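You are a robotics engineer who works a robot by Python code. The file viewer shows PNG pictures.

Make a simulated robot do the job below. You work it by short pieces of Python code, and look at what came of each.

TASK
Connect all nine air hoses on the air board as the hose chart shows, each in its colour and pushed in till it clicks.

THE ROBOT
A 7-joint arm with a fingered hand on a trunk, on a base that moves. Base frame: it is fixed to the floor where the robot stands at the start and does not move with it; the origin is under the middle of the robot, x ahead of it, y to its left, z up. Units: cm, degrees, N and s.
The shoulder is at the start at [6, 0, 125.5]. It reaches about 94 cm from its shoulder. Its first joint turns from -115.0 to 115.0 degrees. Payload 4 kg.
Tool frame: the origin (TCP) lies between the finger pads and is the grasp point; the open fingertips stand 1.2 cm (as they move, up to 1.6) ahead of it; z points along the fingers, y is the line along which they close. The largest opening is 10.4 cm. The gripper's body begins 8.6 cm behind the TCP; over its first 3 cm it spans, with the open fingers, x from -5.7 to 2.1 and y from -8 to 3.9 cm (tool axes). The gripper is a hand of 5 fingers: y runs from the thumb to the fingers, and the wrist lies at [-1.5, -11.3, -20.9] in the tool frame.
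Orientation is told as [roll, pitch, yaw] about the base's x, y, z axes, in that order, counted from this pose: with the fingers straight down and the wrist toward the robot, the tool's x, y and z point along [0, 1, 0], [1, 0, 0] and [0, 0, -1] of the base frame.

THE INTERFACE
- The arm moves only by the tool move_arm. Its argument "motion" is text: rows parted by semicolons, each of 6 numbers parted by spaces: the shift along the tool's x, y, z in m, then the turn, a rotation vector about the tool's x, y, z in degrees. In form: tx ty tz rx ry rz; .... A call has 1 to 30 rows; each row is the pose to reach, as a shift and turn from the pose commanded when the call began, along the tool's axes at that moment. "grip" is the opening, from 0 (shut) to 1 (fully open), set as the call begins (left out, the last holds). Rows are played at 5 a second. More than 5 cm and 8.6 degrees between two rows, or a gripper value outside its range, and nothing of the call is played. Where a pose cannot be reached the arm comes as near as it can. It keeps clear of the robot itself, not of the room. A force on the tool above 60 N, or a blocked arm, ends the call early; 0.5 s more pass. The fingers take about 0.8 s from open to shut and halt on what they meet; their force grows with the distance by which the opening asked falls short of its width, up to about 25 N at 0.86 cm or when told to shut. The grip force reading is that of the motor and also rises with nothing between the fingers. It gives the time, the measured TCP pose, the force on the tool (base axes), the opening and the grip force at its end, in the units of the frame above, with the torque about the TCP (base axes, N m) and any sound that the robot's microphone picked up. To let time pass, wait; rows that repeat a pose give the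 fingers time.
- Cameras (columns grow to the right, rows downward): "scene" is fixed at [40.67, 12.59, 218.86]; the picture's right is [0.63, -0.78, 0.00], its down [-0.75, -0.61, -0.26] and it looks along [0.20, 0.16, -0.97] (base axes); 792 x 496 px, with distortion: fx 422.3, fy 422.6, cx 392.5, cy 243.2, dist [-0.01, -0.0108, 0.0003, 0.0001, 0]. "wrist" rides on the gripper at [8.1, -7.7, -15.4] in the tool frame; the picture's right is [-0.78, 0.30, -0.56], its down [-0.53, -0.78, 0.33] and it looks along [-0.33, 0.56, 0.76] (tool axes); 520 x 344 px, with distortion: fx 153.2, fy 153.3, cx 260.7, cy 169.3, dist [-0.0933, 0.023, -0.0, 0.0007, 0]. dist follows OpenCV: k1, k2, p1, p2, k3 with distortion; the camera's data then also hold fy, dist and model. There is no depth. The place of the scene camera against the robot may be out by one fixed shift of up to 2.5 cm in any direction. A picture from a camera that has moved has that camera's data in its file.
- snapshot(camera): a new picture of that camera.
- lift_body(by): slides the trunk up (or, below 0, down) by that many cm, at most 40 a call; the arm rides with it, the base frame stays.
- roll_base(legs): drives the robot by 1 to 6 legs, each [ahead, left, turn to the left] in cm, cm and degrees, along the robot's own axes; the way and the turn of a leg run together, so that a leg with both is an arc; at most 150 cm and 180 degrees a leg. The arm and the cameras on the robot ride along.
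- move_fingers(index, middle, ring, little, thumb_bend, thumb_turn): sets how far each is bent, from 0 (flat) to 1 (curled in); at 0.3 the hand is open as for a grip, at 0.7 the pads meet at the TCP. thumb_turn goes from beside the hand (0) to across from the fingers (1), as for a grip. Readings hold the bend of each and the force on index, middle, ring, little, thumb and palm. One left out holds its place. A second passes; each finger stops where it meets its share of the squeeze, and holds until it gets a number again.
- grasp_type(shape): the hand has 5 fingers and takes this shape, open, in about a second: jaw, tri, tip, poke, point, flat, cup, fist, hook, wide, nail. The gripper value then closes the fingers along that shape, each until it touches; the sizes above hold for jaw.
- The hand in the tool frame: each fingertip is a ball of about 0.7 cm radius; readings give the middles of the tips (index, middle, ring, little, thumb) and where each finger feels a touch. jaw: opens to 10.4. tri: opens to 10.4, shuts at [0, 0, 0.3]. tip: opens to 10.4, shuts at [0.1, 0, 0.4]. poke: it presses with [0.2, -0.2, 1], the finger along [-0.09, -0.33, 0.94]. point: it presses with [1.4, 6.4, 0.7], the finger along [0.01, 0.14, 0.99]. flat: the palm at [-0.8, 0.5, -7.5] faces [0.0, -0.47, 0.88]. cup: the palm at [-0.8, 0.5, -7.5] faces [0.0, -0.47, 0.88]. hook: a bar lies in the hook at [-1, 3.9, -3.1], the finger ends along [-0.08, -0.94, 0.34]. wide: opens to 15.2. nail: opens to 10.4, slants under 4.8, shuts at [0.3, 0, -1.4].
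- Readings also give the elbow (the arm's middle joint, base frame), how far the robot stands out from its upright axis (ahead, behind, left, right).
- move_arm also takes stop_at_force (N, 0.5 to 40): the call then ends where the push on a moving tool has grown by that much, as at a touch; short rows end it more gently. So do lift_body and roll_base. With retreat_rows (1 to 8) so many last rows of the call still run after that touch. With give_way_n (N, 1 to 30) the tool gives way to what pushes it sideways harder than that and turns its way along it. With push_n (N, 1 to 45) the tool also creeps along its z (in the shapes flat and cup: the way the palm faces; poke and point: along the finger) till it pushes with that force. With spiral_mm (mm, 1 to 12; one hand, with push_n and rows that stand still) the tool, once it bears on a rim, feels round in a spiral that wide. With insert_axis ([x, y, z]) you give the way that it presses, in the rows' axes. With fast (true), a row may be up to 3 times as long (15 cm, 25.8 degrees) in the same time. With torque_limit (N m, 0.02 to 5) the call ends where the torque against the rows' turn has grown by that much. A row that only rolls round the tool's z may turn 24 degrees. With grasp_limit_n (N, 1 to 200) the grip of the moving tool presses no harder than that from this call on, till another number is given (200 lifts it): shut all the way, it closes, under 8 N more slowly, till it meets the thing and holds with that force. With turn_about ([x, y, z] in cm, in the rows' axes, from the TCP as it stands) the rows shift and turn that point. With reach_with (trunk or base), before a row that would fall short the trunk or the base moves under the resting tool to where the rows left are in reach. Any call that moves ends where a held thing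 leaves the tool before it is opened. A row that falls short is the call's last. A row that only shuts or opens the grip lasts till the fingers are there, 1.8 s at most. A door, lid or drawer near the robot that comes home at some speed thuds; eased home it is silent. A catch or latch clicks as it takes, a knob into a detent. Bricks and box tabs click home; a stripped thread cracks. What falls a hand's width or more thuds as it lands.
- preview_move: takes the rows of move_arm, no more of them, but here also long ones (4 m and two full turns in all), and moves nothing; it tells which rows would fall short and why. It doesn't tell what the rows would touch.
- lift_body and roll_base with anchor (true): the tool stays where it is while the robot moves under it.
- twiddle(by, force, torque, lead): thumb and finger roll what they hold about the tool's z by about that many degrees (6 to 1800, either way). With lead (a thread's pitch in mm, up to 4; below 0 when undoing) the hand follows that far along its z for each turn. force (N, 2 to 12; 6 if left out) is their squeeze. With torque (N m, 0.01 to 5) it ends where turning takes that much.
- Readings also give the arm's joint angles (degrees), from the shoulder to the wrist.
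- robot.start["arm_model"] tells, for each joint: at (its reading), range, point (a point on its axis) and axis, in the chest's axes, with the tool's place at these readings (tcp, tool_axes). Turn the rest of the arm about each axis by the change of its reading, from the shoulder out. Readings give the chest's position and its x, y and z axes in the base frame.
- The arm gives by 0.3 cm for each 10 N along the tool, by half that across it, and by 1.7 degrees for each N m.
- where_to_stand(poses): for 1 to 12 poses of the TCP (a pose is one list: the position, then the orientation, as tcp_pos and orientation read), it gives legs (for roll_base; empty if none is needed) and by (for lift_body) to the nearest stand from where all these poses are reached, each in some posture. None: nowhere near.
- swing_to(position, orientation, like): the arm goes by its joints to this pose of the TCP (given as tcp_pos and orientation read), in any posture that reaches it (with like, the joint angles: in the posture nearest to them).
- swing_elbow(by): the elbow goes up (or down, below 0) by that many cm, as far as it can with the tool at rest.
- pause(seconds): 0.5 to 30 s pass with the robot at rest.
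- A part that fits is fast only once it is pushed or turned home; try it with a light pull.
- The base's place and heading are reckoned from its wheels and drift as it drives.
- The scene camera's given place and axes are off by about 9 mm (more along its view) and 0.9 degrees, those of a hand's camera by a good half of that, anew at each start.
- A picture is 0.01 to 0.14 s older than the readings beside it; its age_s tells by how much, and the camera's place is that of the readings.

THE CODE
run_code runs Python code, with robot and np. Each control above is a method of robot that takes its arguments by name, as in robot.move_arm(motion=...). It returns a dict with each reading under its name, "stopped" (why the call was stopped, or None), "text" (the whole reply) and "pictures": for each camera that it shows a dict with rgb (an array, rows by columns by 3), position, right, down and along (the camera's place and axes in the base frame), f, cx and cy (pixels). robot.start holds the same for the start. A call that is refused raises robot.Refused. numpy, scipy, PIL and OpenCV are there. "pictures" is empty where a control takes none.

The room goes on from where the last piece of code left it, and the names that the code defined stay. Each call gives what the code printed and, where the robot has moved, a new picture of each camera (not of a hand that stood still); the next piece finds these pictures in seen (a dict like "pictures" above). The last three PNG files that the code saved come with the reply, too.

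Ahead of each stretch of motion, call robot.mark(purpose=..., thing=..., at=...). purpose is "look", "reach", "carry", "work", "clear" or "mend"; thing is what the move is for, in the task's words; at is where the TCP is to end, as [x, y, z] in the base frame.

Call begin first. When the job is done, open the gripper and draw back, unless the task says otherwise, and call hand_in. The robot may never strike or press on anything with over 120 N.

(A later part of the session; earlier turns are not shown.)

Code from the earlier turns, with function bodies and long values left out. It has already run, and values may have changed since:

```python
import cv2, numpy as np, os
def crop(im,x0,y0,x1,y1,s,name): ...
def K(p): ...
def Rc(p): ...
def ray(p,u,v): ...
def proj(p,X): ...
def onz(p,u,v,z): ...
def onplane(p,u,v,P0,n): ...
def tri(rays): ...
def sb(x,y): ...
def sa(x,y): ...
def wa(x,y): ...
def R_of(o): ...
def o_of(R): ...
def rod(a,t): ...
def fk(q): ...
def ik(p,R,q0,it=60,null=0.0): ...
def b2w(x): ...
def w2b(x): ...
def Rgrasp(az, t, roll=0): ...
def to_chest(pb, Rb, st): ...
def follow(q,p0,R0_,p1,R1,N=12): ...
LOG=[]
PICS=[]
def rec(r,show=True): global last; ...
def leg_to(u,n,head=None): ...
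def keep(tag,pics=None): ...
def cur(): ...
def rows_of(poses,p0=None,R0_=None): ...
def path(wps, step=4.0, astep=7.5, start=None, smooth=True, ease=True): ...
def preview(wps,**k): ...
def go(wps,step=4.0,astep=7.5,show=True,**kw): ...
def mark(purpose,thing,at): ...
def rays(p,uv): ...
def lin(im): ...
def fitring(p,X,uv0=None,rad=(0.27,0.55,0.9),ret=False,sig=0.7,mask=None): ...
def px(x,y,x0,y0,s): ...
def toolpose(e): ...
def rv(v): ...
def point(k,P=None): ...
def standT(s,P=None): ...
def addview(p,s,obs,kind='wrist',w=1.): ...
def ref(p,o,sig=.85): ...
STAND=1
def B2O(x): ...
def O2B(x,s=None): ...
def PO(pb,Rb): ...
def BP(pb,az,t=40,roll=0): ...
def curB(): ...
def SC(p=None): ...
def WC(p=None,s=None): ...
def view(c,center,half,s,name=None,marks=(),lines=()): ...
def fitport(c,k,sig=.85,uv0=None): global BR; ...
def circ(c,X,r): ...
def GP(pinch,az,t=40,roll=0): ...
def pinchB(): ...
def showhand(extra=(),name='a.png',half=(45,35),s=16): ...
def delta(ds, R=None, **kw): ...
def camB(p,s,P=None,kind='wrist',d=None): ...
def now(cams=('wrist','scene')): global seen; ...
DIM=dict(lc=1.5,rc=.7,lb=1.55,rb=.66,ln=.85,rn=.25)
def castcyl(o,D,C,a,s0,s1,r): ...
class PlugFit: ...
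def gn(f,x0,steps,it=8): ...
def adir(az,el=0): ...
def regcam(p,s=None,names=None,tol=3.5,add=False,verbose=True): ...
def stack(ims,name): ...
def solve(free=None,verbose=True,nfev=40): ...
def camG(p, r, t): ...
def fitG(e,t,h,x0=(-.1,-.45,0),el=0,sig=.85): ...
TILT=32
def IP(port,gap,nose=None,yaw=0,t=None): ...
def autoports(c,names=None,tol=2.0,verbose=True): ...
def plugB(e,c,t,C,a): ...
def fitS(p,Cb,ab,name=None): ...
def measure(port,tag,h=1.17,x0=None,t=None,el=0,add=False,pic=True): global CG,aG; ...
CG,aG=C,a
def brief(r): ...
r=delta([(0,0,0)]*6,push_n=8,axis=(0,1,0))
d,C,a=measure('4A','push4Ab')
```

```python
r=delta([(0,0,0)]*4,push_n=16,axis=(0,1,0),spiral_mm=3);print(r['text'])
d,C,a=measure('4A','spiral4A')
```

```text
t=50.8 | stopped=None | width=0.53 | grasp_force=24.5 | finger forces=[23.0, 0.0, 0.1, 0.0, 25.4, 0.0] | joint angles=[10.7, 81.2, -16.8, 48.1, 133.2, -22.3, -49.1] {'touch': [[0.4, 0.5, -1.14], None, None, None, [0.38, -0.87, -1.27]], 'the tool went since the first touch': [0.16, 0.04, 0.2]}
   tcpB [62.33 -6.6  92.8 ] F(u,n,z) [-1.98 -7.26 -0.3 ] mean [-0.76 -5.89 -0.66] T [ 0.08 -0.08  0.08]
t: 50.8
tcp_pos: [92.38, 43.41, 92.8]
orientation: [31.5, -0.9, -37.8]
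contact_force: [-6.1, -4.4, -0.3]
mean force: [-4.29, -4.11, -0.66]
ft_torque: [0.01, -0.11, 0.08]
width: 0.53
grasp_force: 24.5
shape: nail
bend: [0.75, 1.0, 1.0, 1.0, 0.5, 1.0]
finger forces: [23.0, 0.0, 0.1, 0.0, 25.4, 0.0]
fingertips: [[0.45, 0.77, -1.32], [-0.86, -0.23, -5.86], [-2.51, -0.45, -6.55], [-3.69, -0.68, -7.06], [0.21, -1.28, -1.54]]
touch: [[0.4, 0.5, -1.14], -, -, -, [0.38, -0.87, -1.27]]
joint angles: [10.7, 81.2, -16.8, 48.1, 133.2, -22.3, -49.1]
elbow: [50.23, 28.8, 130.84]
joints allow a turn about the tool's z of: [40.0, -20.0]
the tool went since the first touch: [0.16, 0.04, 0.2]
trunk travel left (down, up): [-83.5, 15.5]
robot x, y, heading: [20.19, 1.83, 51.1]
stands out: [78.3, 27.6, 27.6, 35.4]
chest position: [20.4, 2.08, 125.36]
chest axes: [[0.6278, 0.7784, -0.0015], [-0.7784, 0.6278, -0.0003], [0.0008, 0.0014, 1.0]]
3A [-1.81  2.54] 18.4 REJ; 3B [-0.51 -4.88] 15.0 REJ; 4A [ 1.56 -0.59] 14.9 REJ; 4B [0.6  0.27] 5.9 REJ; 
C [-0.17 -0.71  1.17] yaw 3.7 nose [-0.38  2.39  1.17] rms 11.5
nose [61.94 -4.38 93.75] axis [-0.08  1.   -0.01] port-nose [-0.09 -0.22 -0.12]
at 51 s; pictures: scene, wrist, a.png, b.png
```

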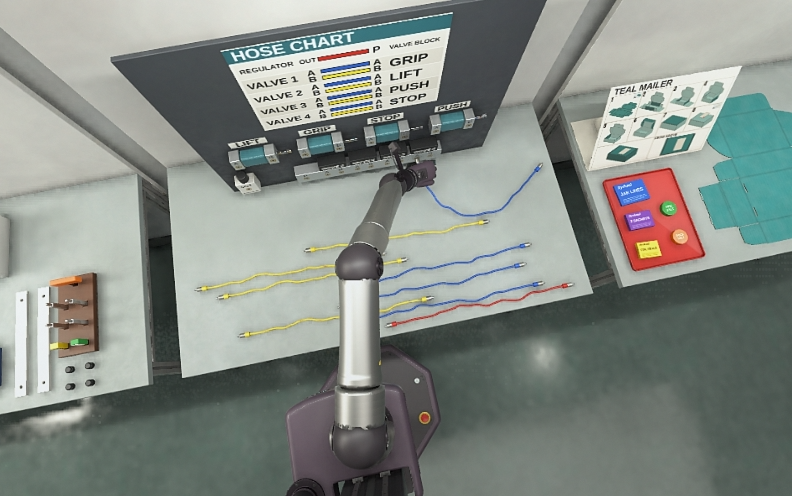

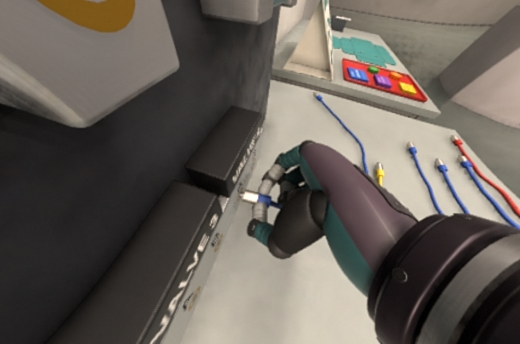

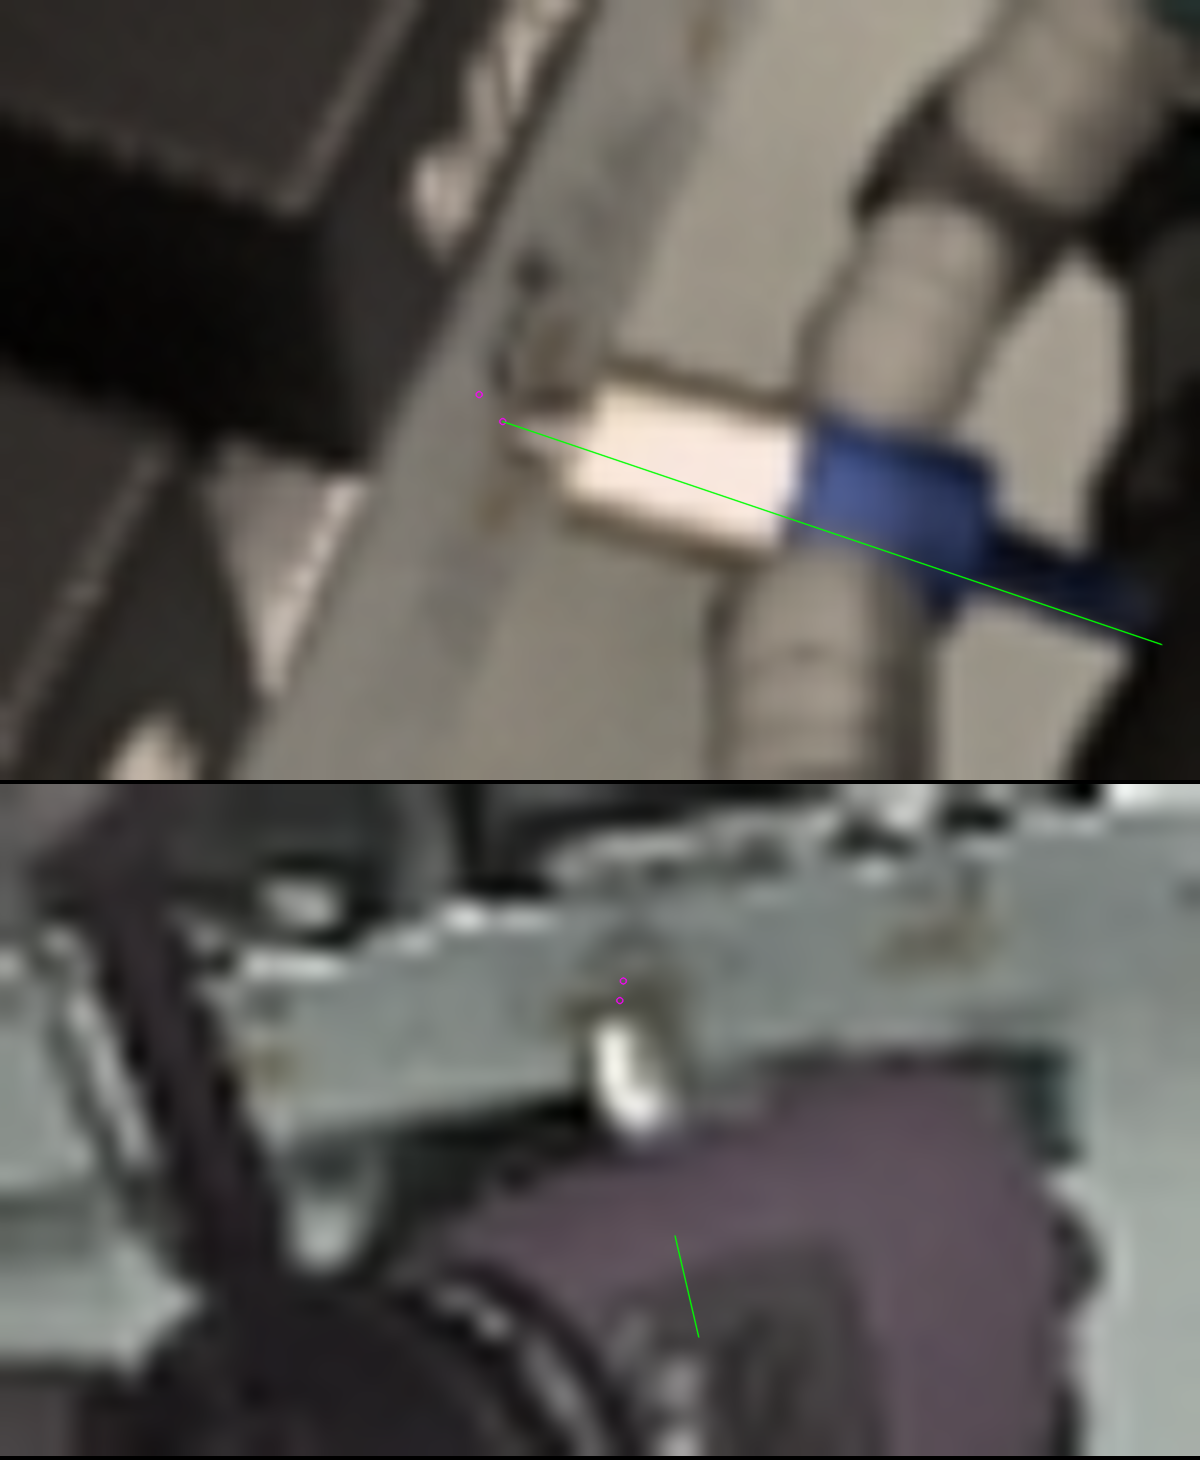

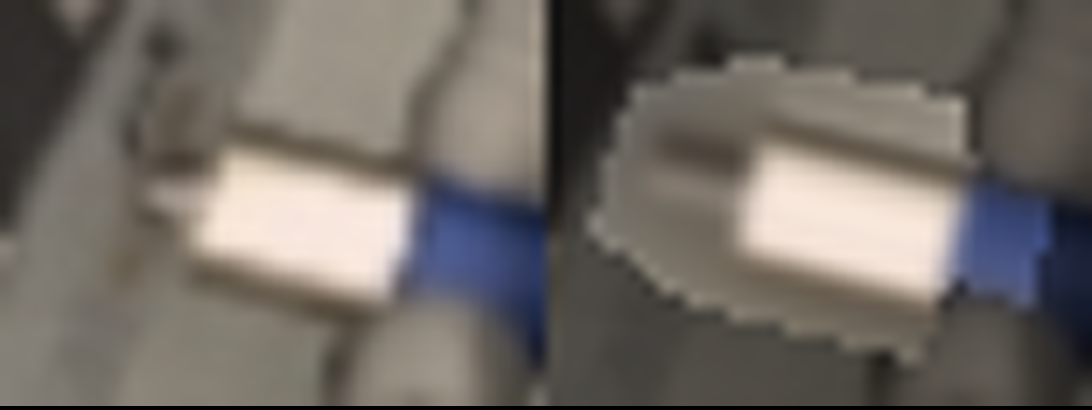

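```python
r=delta([(-.05,0,-.12),(-.1,0,-.25)]+[(-.12,0,-.3)]*7,push_n=15,axis=(0,1,0));print(r['text'])
d,C,a=measure('4A','push4Ac')
```

```text
t=52.9 | stopped=None | width=0.63 | grasp_force=24.8 | finger forces=[24.1, 0.0, 0.0, 0.1, 27.1, 0.0] | joint angles=[10.9, 81.8, -16.4, 47.1, 133.1, -22.8, -49.1] {'touch': [[0.42, 0.39, -1.09], None, None, None, [0.41, -0.88, -1.11]]}
   tcpB [62.35 -6.46 92.59] F(u,n,z) [ -1.88 -14.24   1.5 ] mean [ -2.01 -14.8    2.32] T [ 0.16 -0.05  0.06]
t: 52.9
tcp_pos: [92.48, 43.5, 92.59]
orientation: [31.6, -1.0, -38.0]
contact_force: [-10.4, -9.9, 1.5]
mean force: [-10.86, -10.25, 2.32]
ft_torque: [0.09, -0.14, 0.06]
width: 0.63
grasp_force: 24.8
shape: nail
bend: [0.75, 1.0, 1.0, 1.0, 0.5, 1.0]
finger forces: [24.1, 0.0, 0.0, 0.1, 27.1, 0.0]
fingertips: [[0.45, 0.77, -1.32], [-0.86, -0.23, -5.86], [-2.51, -0.45, -6.55], [-3.69, -0.68, -7.06], [0.21, -1.28, -1.54]]
touch: [[0.42, 0.39, -1.09], -, -, -, [0.41, -0.88, -1.11]]
joint angles: [10.9, 81.8, -16.4, 47.1, 133.1, -22.8, -49.1]
elbow: [50.23, 29.17, 130.31]
joints allow a turn about the tool's z of: [30.0, -20.0]
trunk travel left (down, up): [-83.5, 15.5]
robot x, y, heading: [20.2, 1.83, 51.1]
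stands out: [78.4, 27.6, 27.6, 35.4]
chest position: [20.26, 2.12, 125.45]
chest axes: [[0.6277, 0.7785, -0.0004], [-0.7785, 0.6277, -0.0003], [0.0, 0.0005, 1.0]]
3A [ 1.49 -0.32] 6.1 ok; 3B [ 1.03 -0.74] 7.9 ok; 4A [ 1.27 -0.6 ] 24.8 REJ; 4B [ 0.11 -0.79] 6.9 REJ; 
   reg d [-0.07  0.09 -0.1   0.04  0.07 -0.19] rms 0.1 2
C [-0.17 -0.81  1.17] yaw 2.8 nose [-0.32  2.29  1.17] rms 11.9
nose [61.96 -4.22 93.65] axis [-0.06  1.   -0.01] port-nose [-0.1  -0.38 -0.01]
at 53 s; pictures: scene, wrist, a.png, b.png
```

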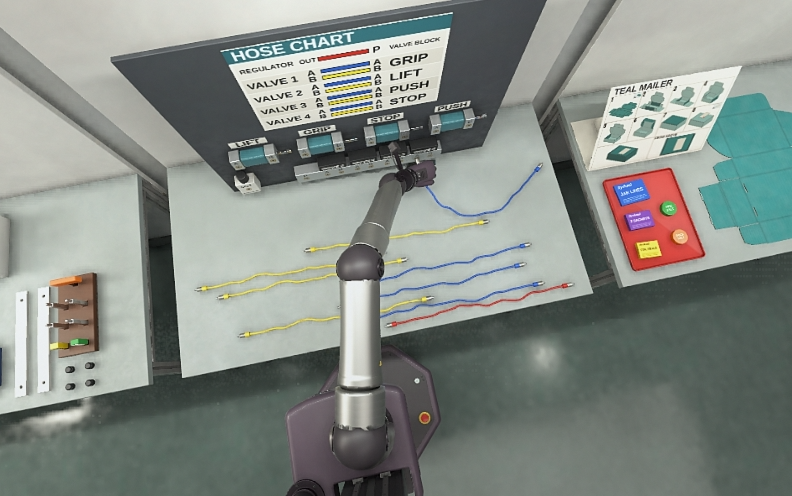

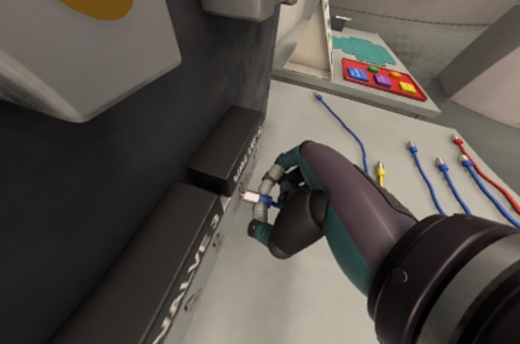

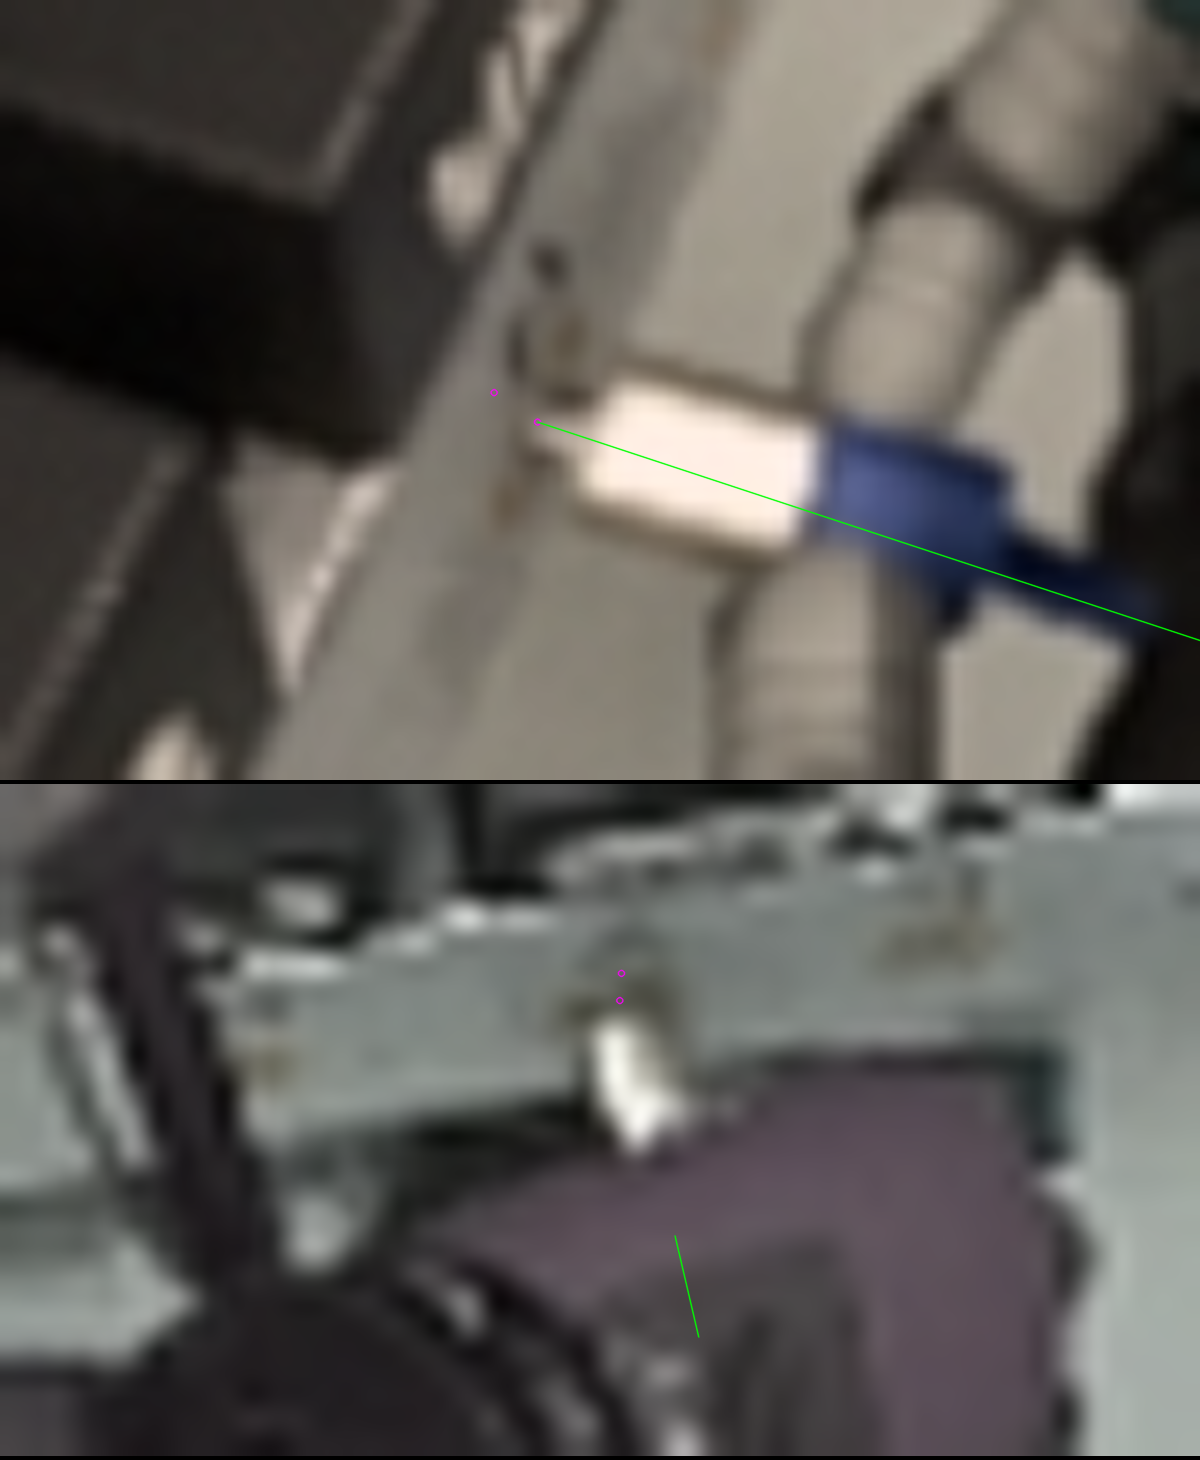

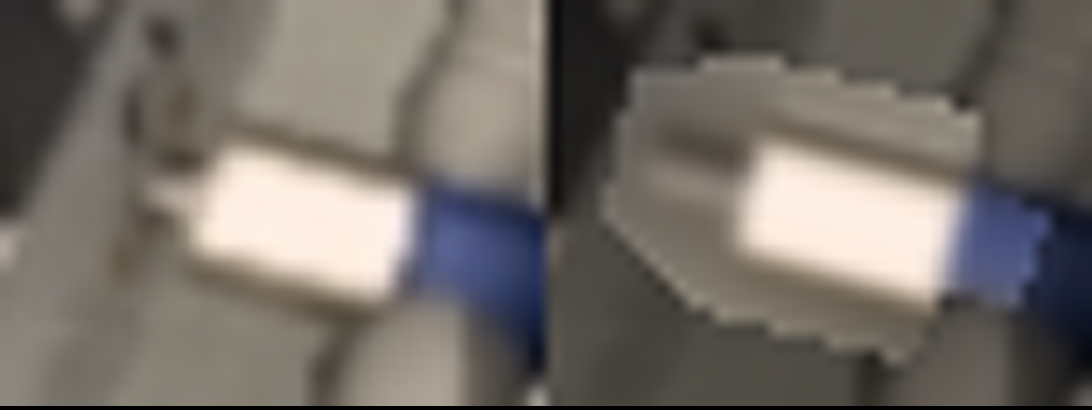

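```python
r=delta([(-.08,0,.03),(-.15,0,.06)]+[(-.18,0,.08)]*6,push_n=24,axis=(0,1,0));print(r['text'])
d,C,a=measure('4A','push4Ad')
```

```text
t=55.1 | stopped=None | width=0.59 | grasp_force=24.6 | finger forces=[26.2, 0.0, 0.0, 0.0, 30.0, 0.0] | joint angles=[11.5, 82.8, -14.9, 44.4, 133.3, -24.8, -50.6] {'touch': [[0.34, 0.52, -1.23], None, None, None, [-0.02, -0.8, -1.44]]}
   tcpB [62.35 -5.9  92.48] F(u,n,z) [ -2.28 -19.31   1.8 ] mean [ -2.14 -20.01   1.83] T [ 0.18 -0.01 -0.02]
t: 55.1
tcp_pos: [92.84, 43.94, 92.48]
orientation: [31.4, -0.9, -38.4]
contact_force: [-13.9, -13.6, 1.8]
mean force: [-14.23, -14.23, 1.83]
ft_torque: [0.13, -0.12, -0.02]
width: 0.59
grasp_force: 24.6
shape: nail
bend: [0.75, 1.0, 1.0, 1.0, 0.5, 1.0]
finger forces: [26.2, 0.0, 0.0, 0.0, 30.0, 0.0]
fingertips: [[0.39, 0.9, -1.19], [-0.86, -0.23, -5.86], [-2.51, -0.45, -6.55], [-3.69, -0.68, -7.06], [-0.23, -1.16, -1.6]]
touch: [[0.34, 0.52, -1.23], -, -, -, [-0.02, -0.8, -1.44]]
joint angles: [11.5, 82.8, -14.9, 44.4, 133.3, -24.8, -50.6]
elbow: [50.6, 28.85, 129.94]
joints allow a turn about the tool's z of: [30.0, -20.0]
trunk travel left (down, up): [-83.5, 15.5]
robot x, y, heading: [20.2, 1.83, 51.1]
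stands out: [78.9, 27.6, 27.6, 35.4]
chest position: [20.23, 2.07, 125.46]
chest axes: [[0.6277, 0.7785, 0.0001], [-0.7785, 0.6277, -0.0003], [-0.0003, 0.0001, 1.0]]
3A [ 0.26 -1.01] 9.0 REJ; 3B [-3.61  0.37] 11.8 REJ; 4A [ 1.52 -0.2 ] 19.8 REJ; 4B [-0.61 -2.98] 7.0 REJ; 
C [-0.18  0.08  1.17] yaw 4.0 nose [-0.4   3.18  1.17] rms 23.2
nose [61.9  -2.78 93.62] axis [-0.08  1.   -0.01] port-nose [-0.04 -1.82  0.01]
at 55 s; pictures: scene, wrist, a.png, b.png
```

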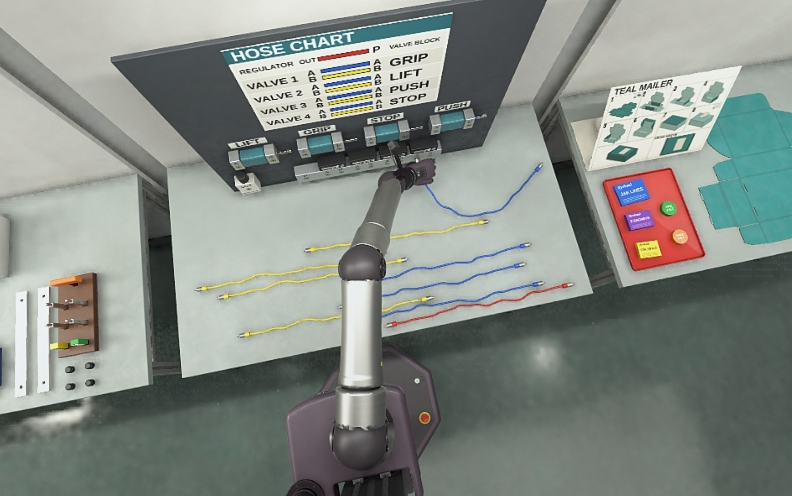

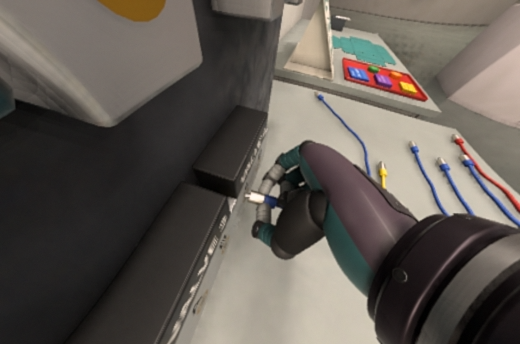

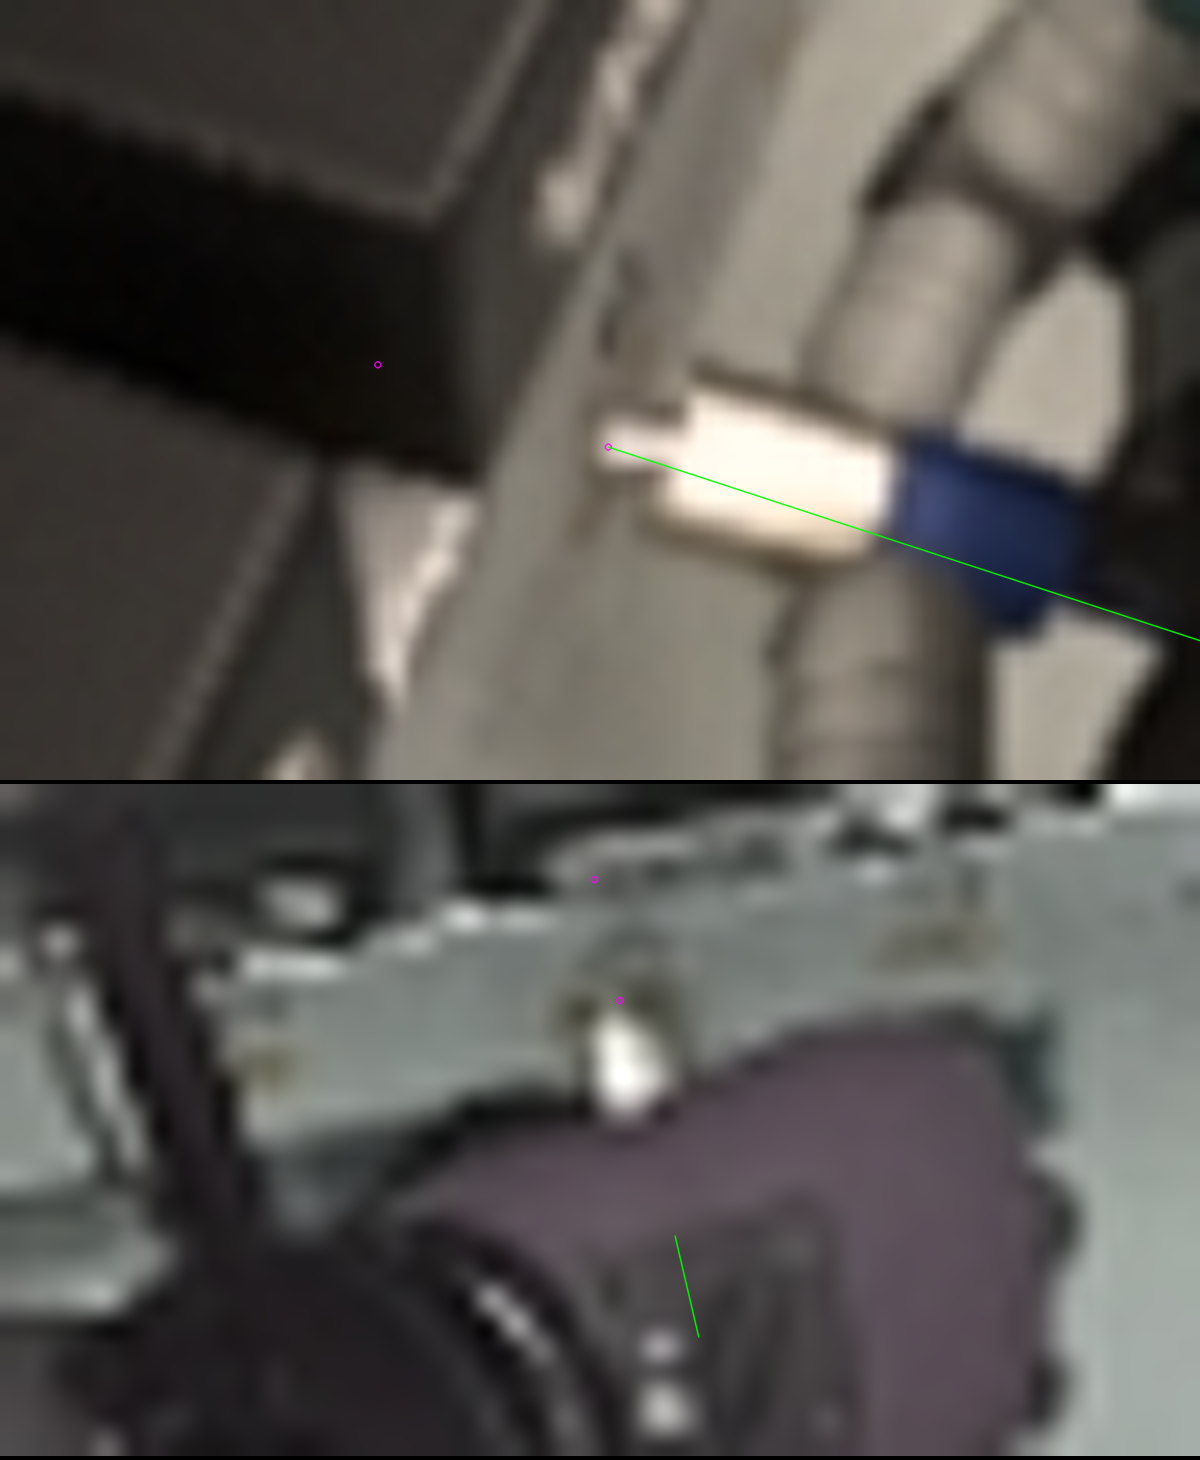

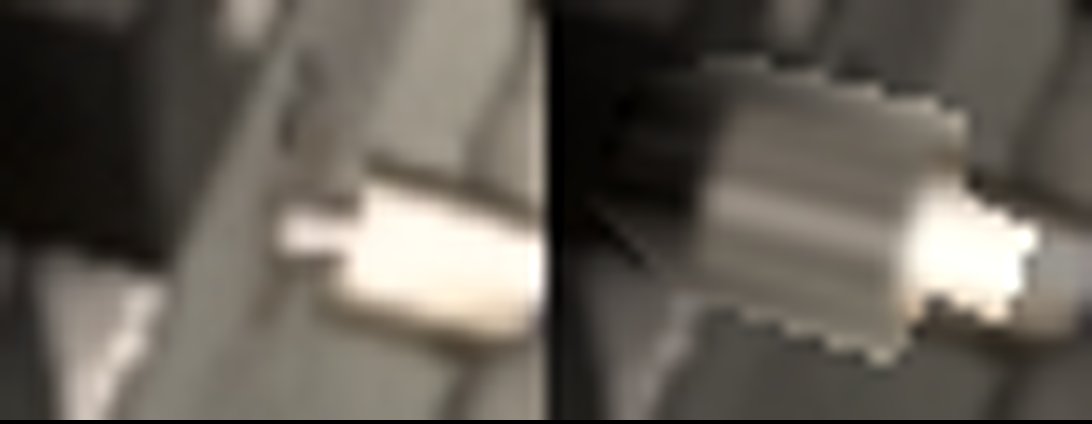

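```python
mark('mend','blue hose plug',cur()[0]-standT(1)[0].T@np.array([0,2.5,0]))
r=delta([(0,-y,0) for y in (.2,.4,.6,.75,.75,.75)]);print(r['fingertips'])
now();keep('unload');c=WC();v1=view(c,(245,192),(40,26),15,None,marks=list(proj(c,[point('4A')])))
r=delta([(0,-y,0) for y in (.15,.3,.3,.3)]);print(r['fingertips'])
now();keep('unload2');c=WC();v2=view(c,(245,192),(40,26),15,None,marks=list(proj(c,[point('4A')])))
stack([v1,v2],'a.png')
```

```text
t=56.4 | stopped=None | width=0.55 | grasp_force=24.6 | finger forces=[27.4, 0.1, 0.1, 0.0, 26.8, 0.0] | joint angles=[11.1, 82.0, -15.6, 46.2, 132.8, -23.7, -49.4] {'touch': [[0.33, 0.48, -1.16], None, None, None, [-0.01, -0.78, -1.39]]}
   tcpB [62.26 -6.13 92.58] F(u,n,z) [ 1.69 -5.44  0.2 ] mean [ 0.62 -5.12 -0.45] T [-0.01 -0.01 -0.02]
[[0.39, 0.9, -1.19], [-0.86, -0.23, -5.86], [-2.51, -0.45, -6.55], [-3.69, -0.68, -7.06], [-0.08, -1.18, -1.52]]
t=57.3 | stopped=None | width=0.52 | grasp_force=25.0 | finger forces=[26.8, 0.0, 0.0, 0.0, 24.4, 0.0] | joint angles=[10.9, 81.7, -15.9, 46.9, 132.6, -23.2, -48.9] {'touch': [[0.33, 0.56, -1.08], None, None, None, [0.12, -0.81, -1.47]]}
   tcpB [62.16 -6.18 92.63] F(u,n,z) [ 3.1  -0.97  1.2 ] mean [ 1.68 -1.25  1.05] T [ 0.01 -0.02  0.  ]
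[[0.39, 0.9, -1.19], [-0.86, -0.23, -5.86], [-2.51, -0.45, -6.55], [-3.69, -0.68, -7.06], [-0.01, -1.33, -1.62]]
at 57 s; pictures: scene, wrist, a.png
```

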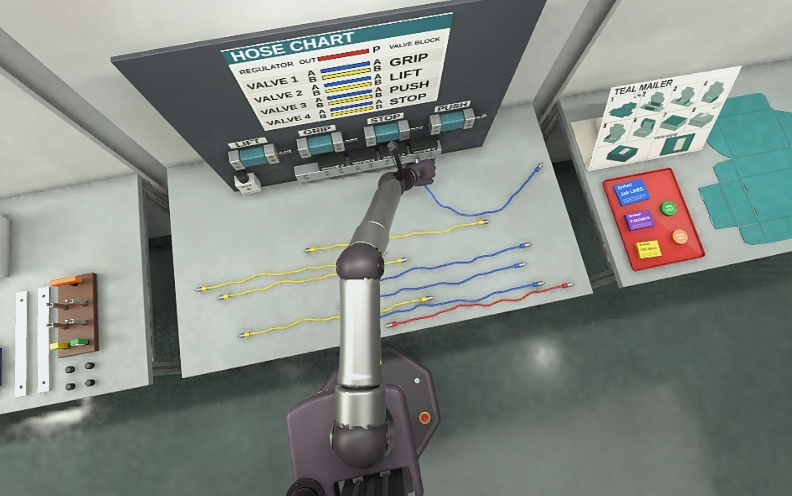

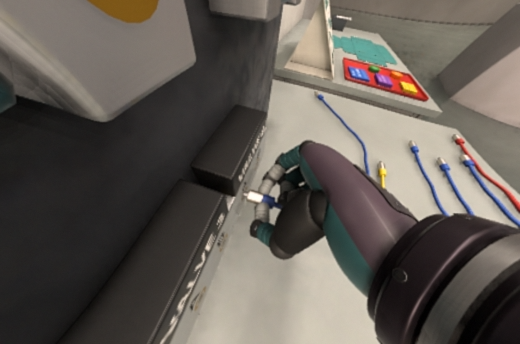

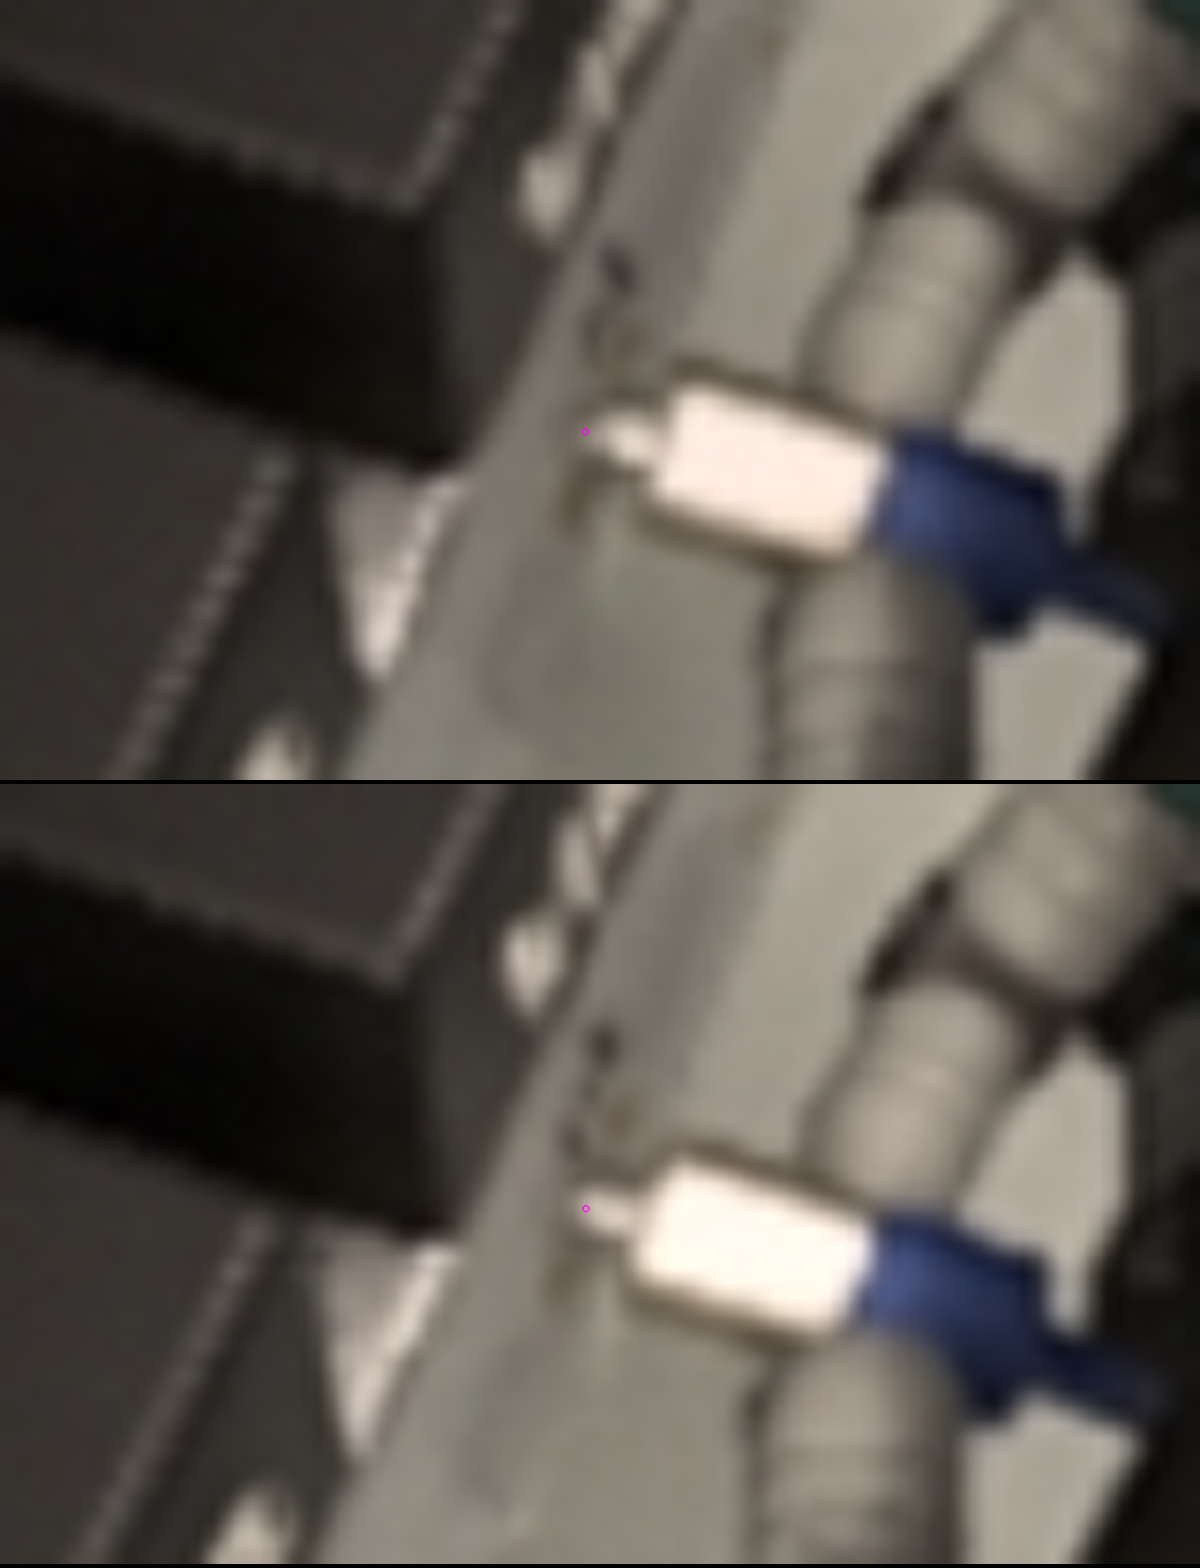

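```python
r=delta([(.05,-.15,0),(.1,-.3,0),(.1,-.3,0),(.1,-.3,0),(.1,-.3,0)]);print(r['fingertips'])
now();keep('unload3');c=WC();v1=view(c,(245,192),(40,26),15,None,marks=list(proj(c,[point('4A')])))
r=delta([(0,-y,0) for y in (.15,.3,.3,.3,.3)]);print(r['fingertips'])
now();keep('unload4');c=WC();v2=view(c,(245,192),(40,26),15,None,marks=list(proj(c,[point('4A')])))
stack([v1,v2],'a.png')
```

```text
t=58.5 | stopped=None | width=0.5 | grasp_force=25.2 | finger forces=[26.7, 0.0, 0.0, 0.0, 23.4, 0.0] | joint angles=[10.8, 81.3, -16.1, 47.7, 132.4, -22.7, -48.5] {'touch': [[0.37, 0.53, -1.02], None, None, None, [0.25, -0.82, -1.3]]}
   tcpB [62.22 -6.3  92.5 ] F(u,n,z) [1.54 5.74 1.8 ] mean [2.37 4.91 2.01] T [-0.1   0.01 -0.02]
[[0.39, 0.9, -1.19], [-0.86, -0.23, -5.86], [-2.51, -0.45, -6.55], [-3.69, -0.68, -7.06], [0.06, -1.33, -1.63]]
t=60.1 | stopped=None | width=0.47 | grasp_force=11.3 | finger forces=[22.0, 0.1, 0.0, 0.0, 20.8, 0.0] | joint angles=[10.4, 80.8, -16.9, 49.3, 132.0, -21.9, -47.4] {'touch': [[0.1, 0.61, -1.18], None, None, None, [-0.07, -0.7, -1.33]]}
   tcpB [62.17 -6.84 92.54] F(u,n,z) [ 0.31  0.25 -0.4 ] mean [1.75 5.9  0.21] T [-0.01 -0.02  0.  ]
[[0.43, 0.83, -1.26], [-0.86, -0.23, -5.86], [-2.51, -0.45, -6.55], [-3.66, -0.51, -7.1], [-0.19, -1.22, -1.55]]
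at 60 s; pictures: scene, wrist, a.png
```

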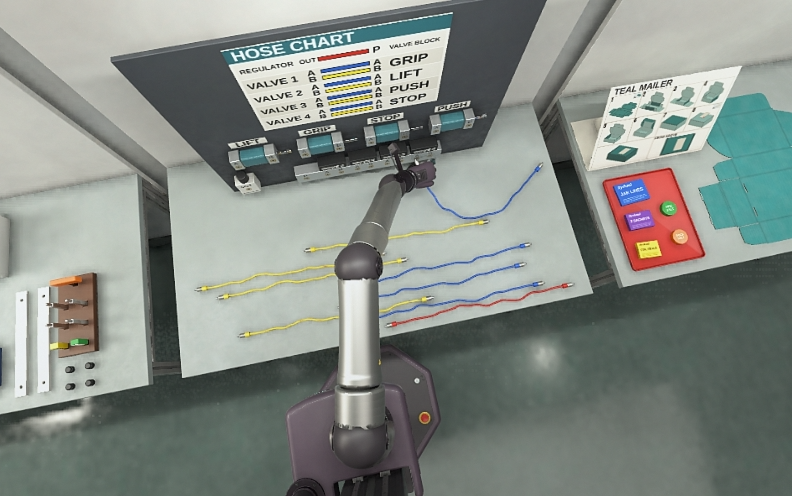

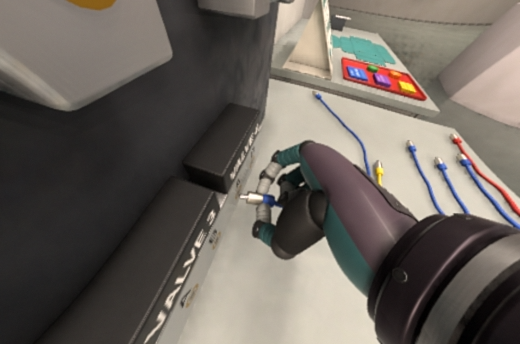

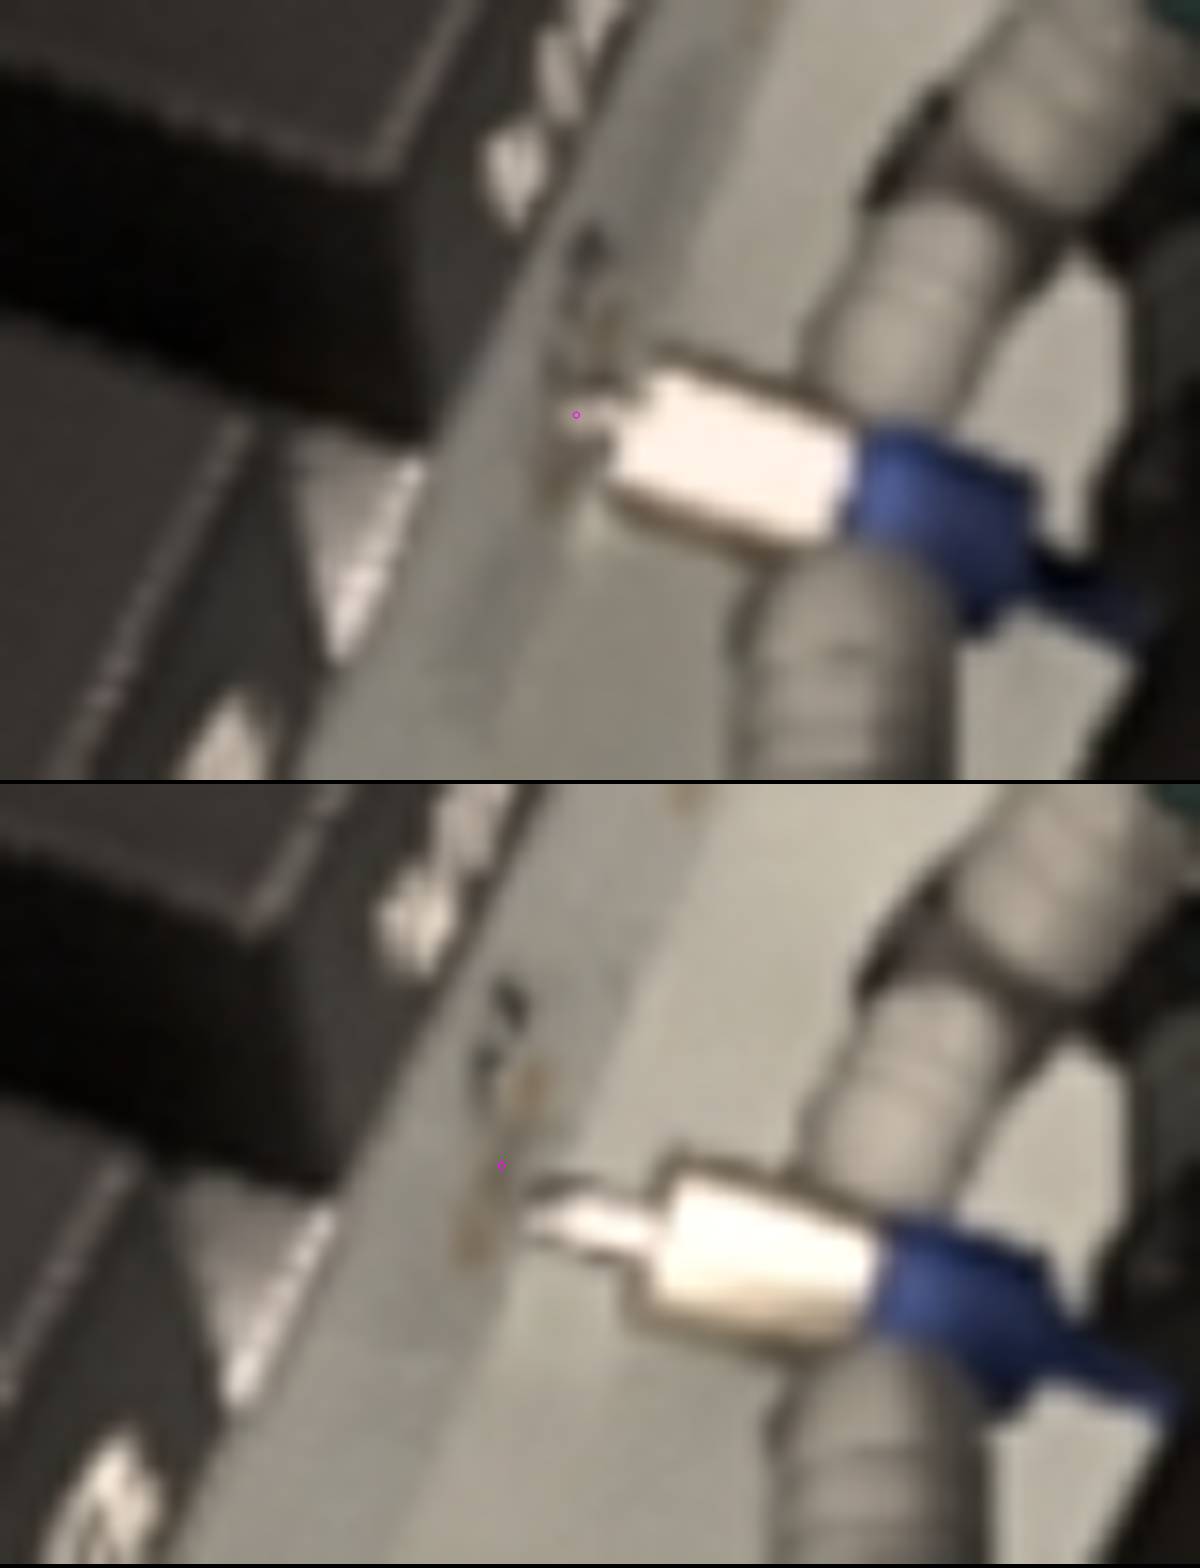

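```python
print([ (i,l) for i,r in enumerate(LOG) for l in r['text'].split('\n') if 'click' in l.lower() or 'sound' in l.lower() or 'heard' in l.lower()])
DIM['ln']=.95
E={e['tag']:e for e in PICS}
ims=[]
for k,x0 in [('near4A',(-.33,-.53,0)),('push4A',(-.3,-.62,1)),('push4Ab',(-.3,-.76,1)),('spiral4A',(-.2,-.71,3)),('push4Ac',(-.2,-.8,3)),('push4Ad',(-.25,-1.35,3)),('unload',(-.3,-1.25,0)),('unload2',(-.3,-1.1,0)),('unload3',(-.3,-1.,0)),('unload4',(-.3,-1.2,6))]:
    e=E[k];print(k,end=' ');C,a,im=fitG(e,32,1.2,x0);c=camB(e['pics']['wrist'],1);Cb,ab=plugB(e,c,32,C,a)
    print('      board collar',Cb,'tip',Cb+3.21*ab,'app.yaw',np.degrees(np.arctan2(-(.9*ab[0]+.42*ab[2])/.9,ab[1])).round(1));ims.append(cv2.resize(im,None,fx=.6,fy=.6))
stack([np.hstack([cv2.resize(i,(660,260)) for i in ims[j:j+2]]) for j in range(0,10,2)],'a.png')
```

```text
[]
near4A C [-0.33 -0.53  1.2 ] yaw 0.0 nose [-0.33  2.58  1.2 ] rms 10.0
      board collar [61.75 -8.23 93.76] tip [61.75 -5.02 93.74] app.yaw 0.1
push4A C [-0.36 -0.63  1.2 ] yaw 0.4 nose [-0.38  2.48  1.2 ] rms 12.0
      board collar [61.85 -7.5  93.68] tip [61.83 -4.29 93.68] app.yaw 0.5
push4Ab C [-0.31 -0.76  1.2 ] yaw 1.1 nose [-0.37  2.35  1.2 ] rms 13.2
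      board collar [61.96 -7.71 93.79] tip [61.9  -4.5  93.78] app.yaw 1.2
spiral4A C [-0.17 -0.72  1.2 ] yaw 4.1 nose [-0.39  2.38  1.2 ] rms 12.4
      board collar [62.21 -7.49 93.82] tip [61.92 -4.29 93.78] app.yaw 5.4
push4Ac C [-0.15 -0.82  1.2 ] yaw 3.0 nose [-0.31  2.29  1.2 ] rms 12.2
      board collar [62.26 -7.4  93.81] tip [62.04 -4.2  93.78] app.yaw 4.1
push4Ad C [-0.27 -1.36  1.2 ] yaw 3.8 nose [-0.48  1.74  1.2 ] rms 16.0
      board collar [62.07 -7.32 93.7 ] tip [61.83 -4.12 93.66] app.yaw 4.6
unload C [-0.35 -1.28  1.2 ] yaw 0.9 nose [-0.4   1.83  1.2 ] rms 13.9
      board collar [61.89 -7.46 93.81] tip [61.79 -4.25 93.78] app.yaw 2.0
unload2 C [-0.35 -1.19  1.2 ] yaw -0.0 nose [-0.35  1.92  1.2 ] rms 13.4
      board collar [61.85 -7.39 93.79] tip [61.8  -4.18 93.76] app.yaw 1.1
unload3 C [-0.36 -1.06  1.2 ] yaw -1.1 nose [-0.3   2.05  1.2 ] rms 12.8
      board collar [61.81 -7.34 93.75] tip [61.82 -4.13 93.73] app.yaw 0.2
unload4 C [-0.17 -1.23  1.2 ] yaw 8.3 nose [-0.62  1.85  1.2 ] rms 18.4
      board collar [61.99 -8.1  93.65] tip [61.47 -4.93 93.62] app.yaw 9.6
at 60 s; pictures: a.png
```

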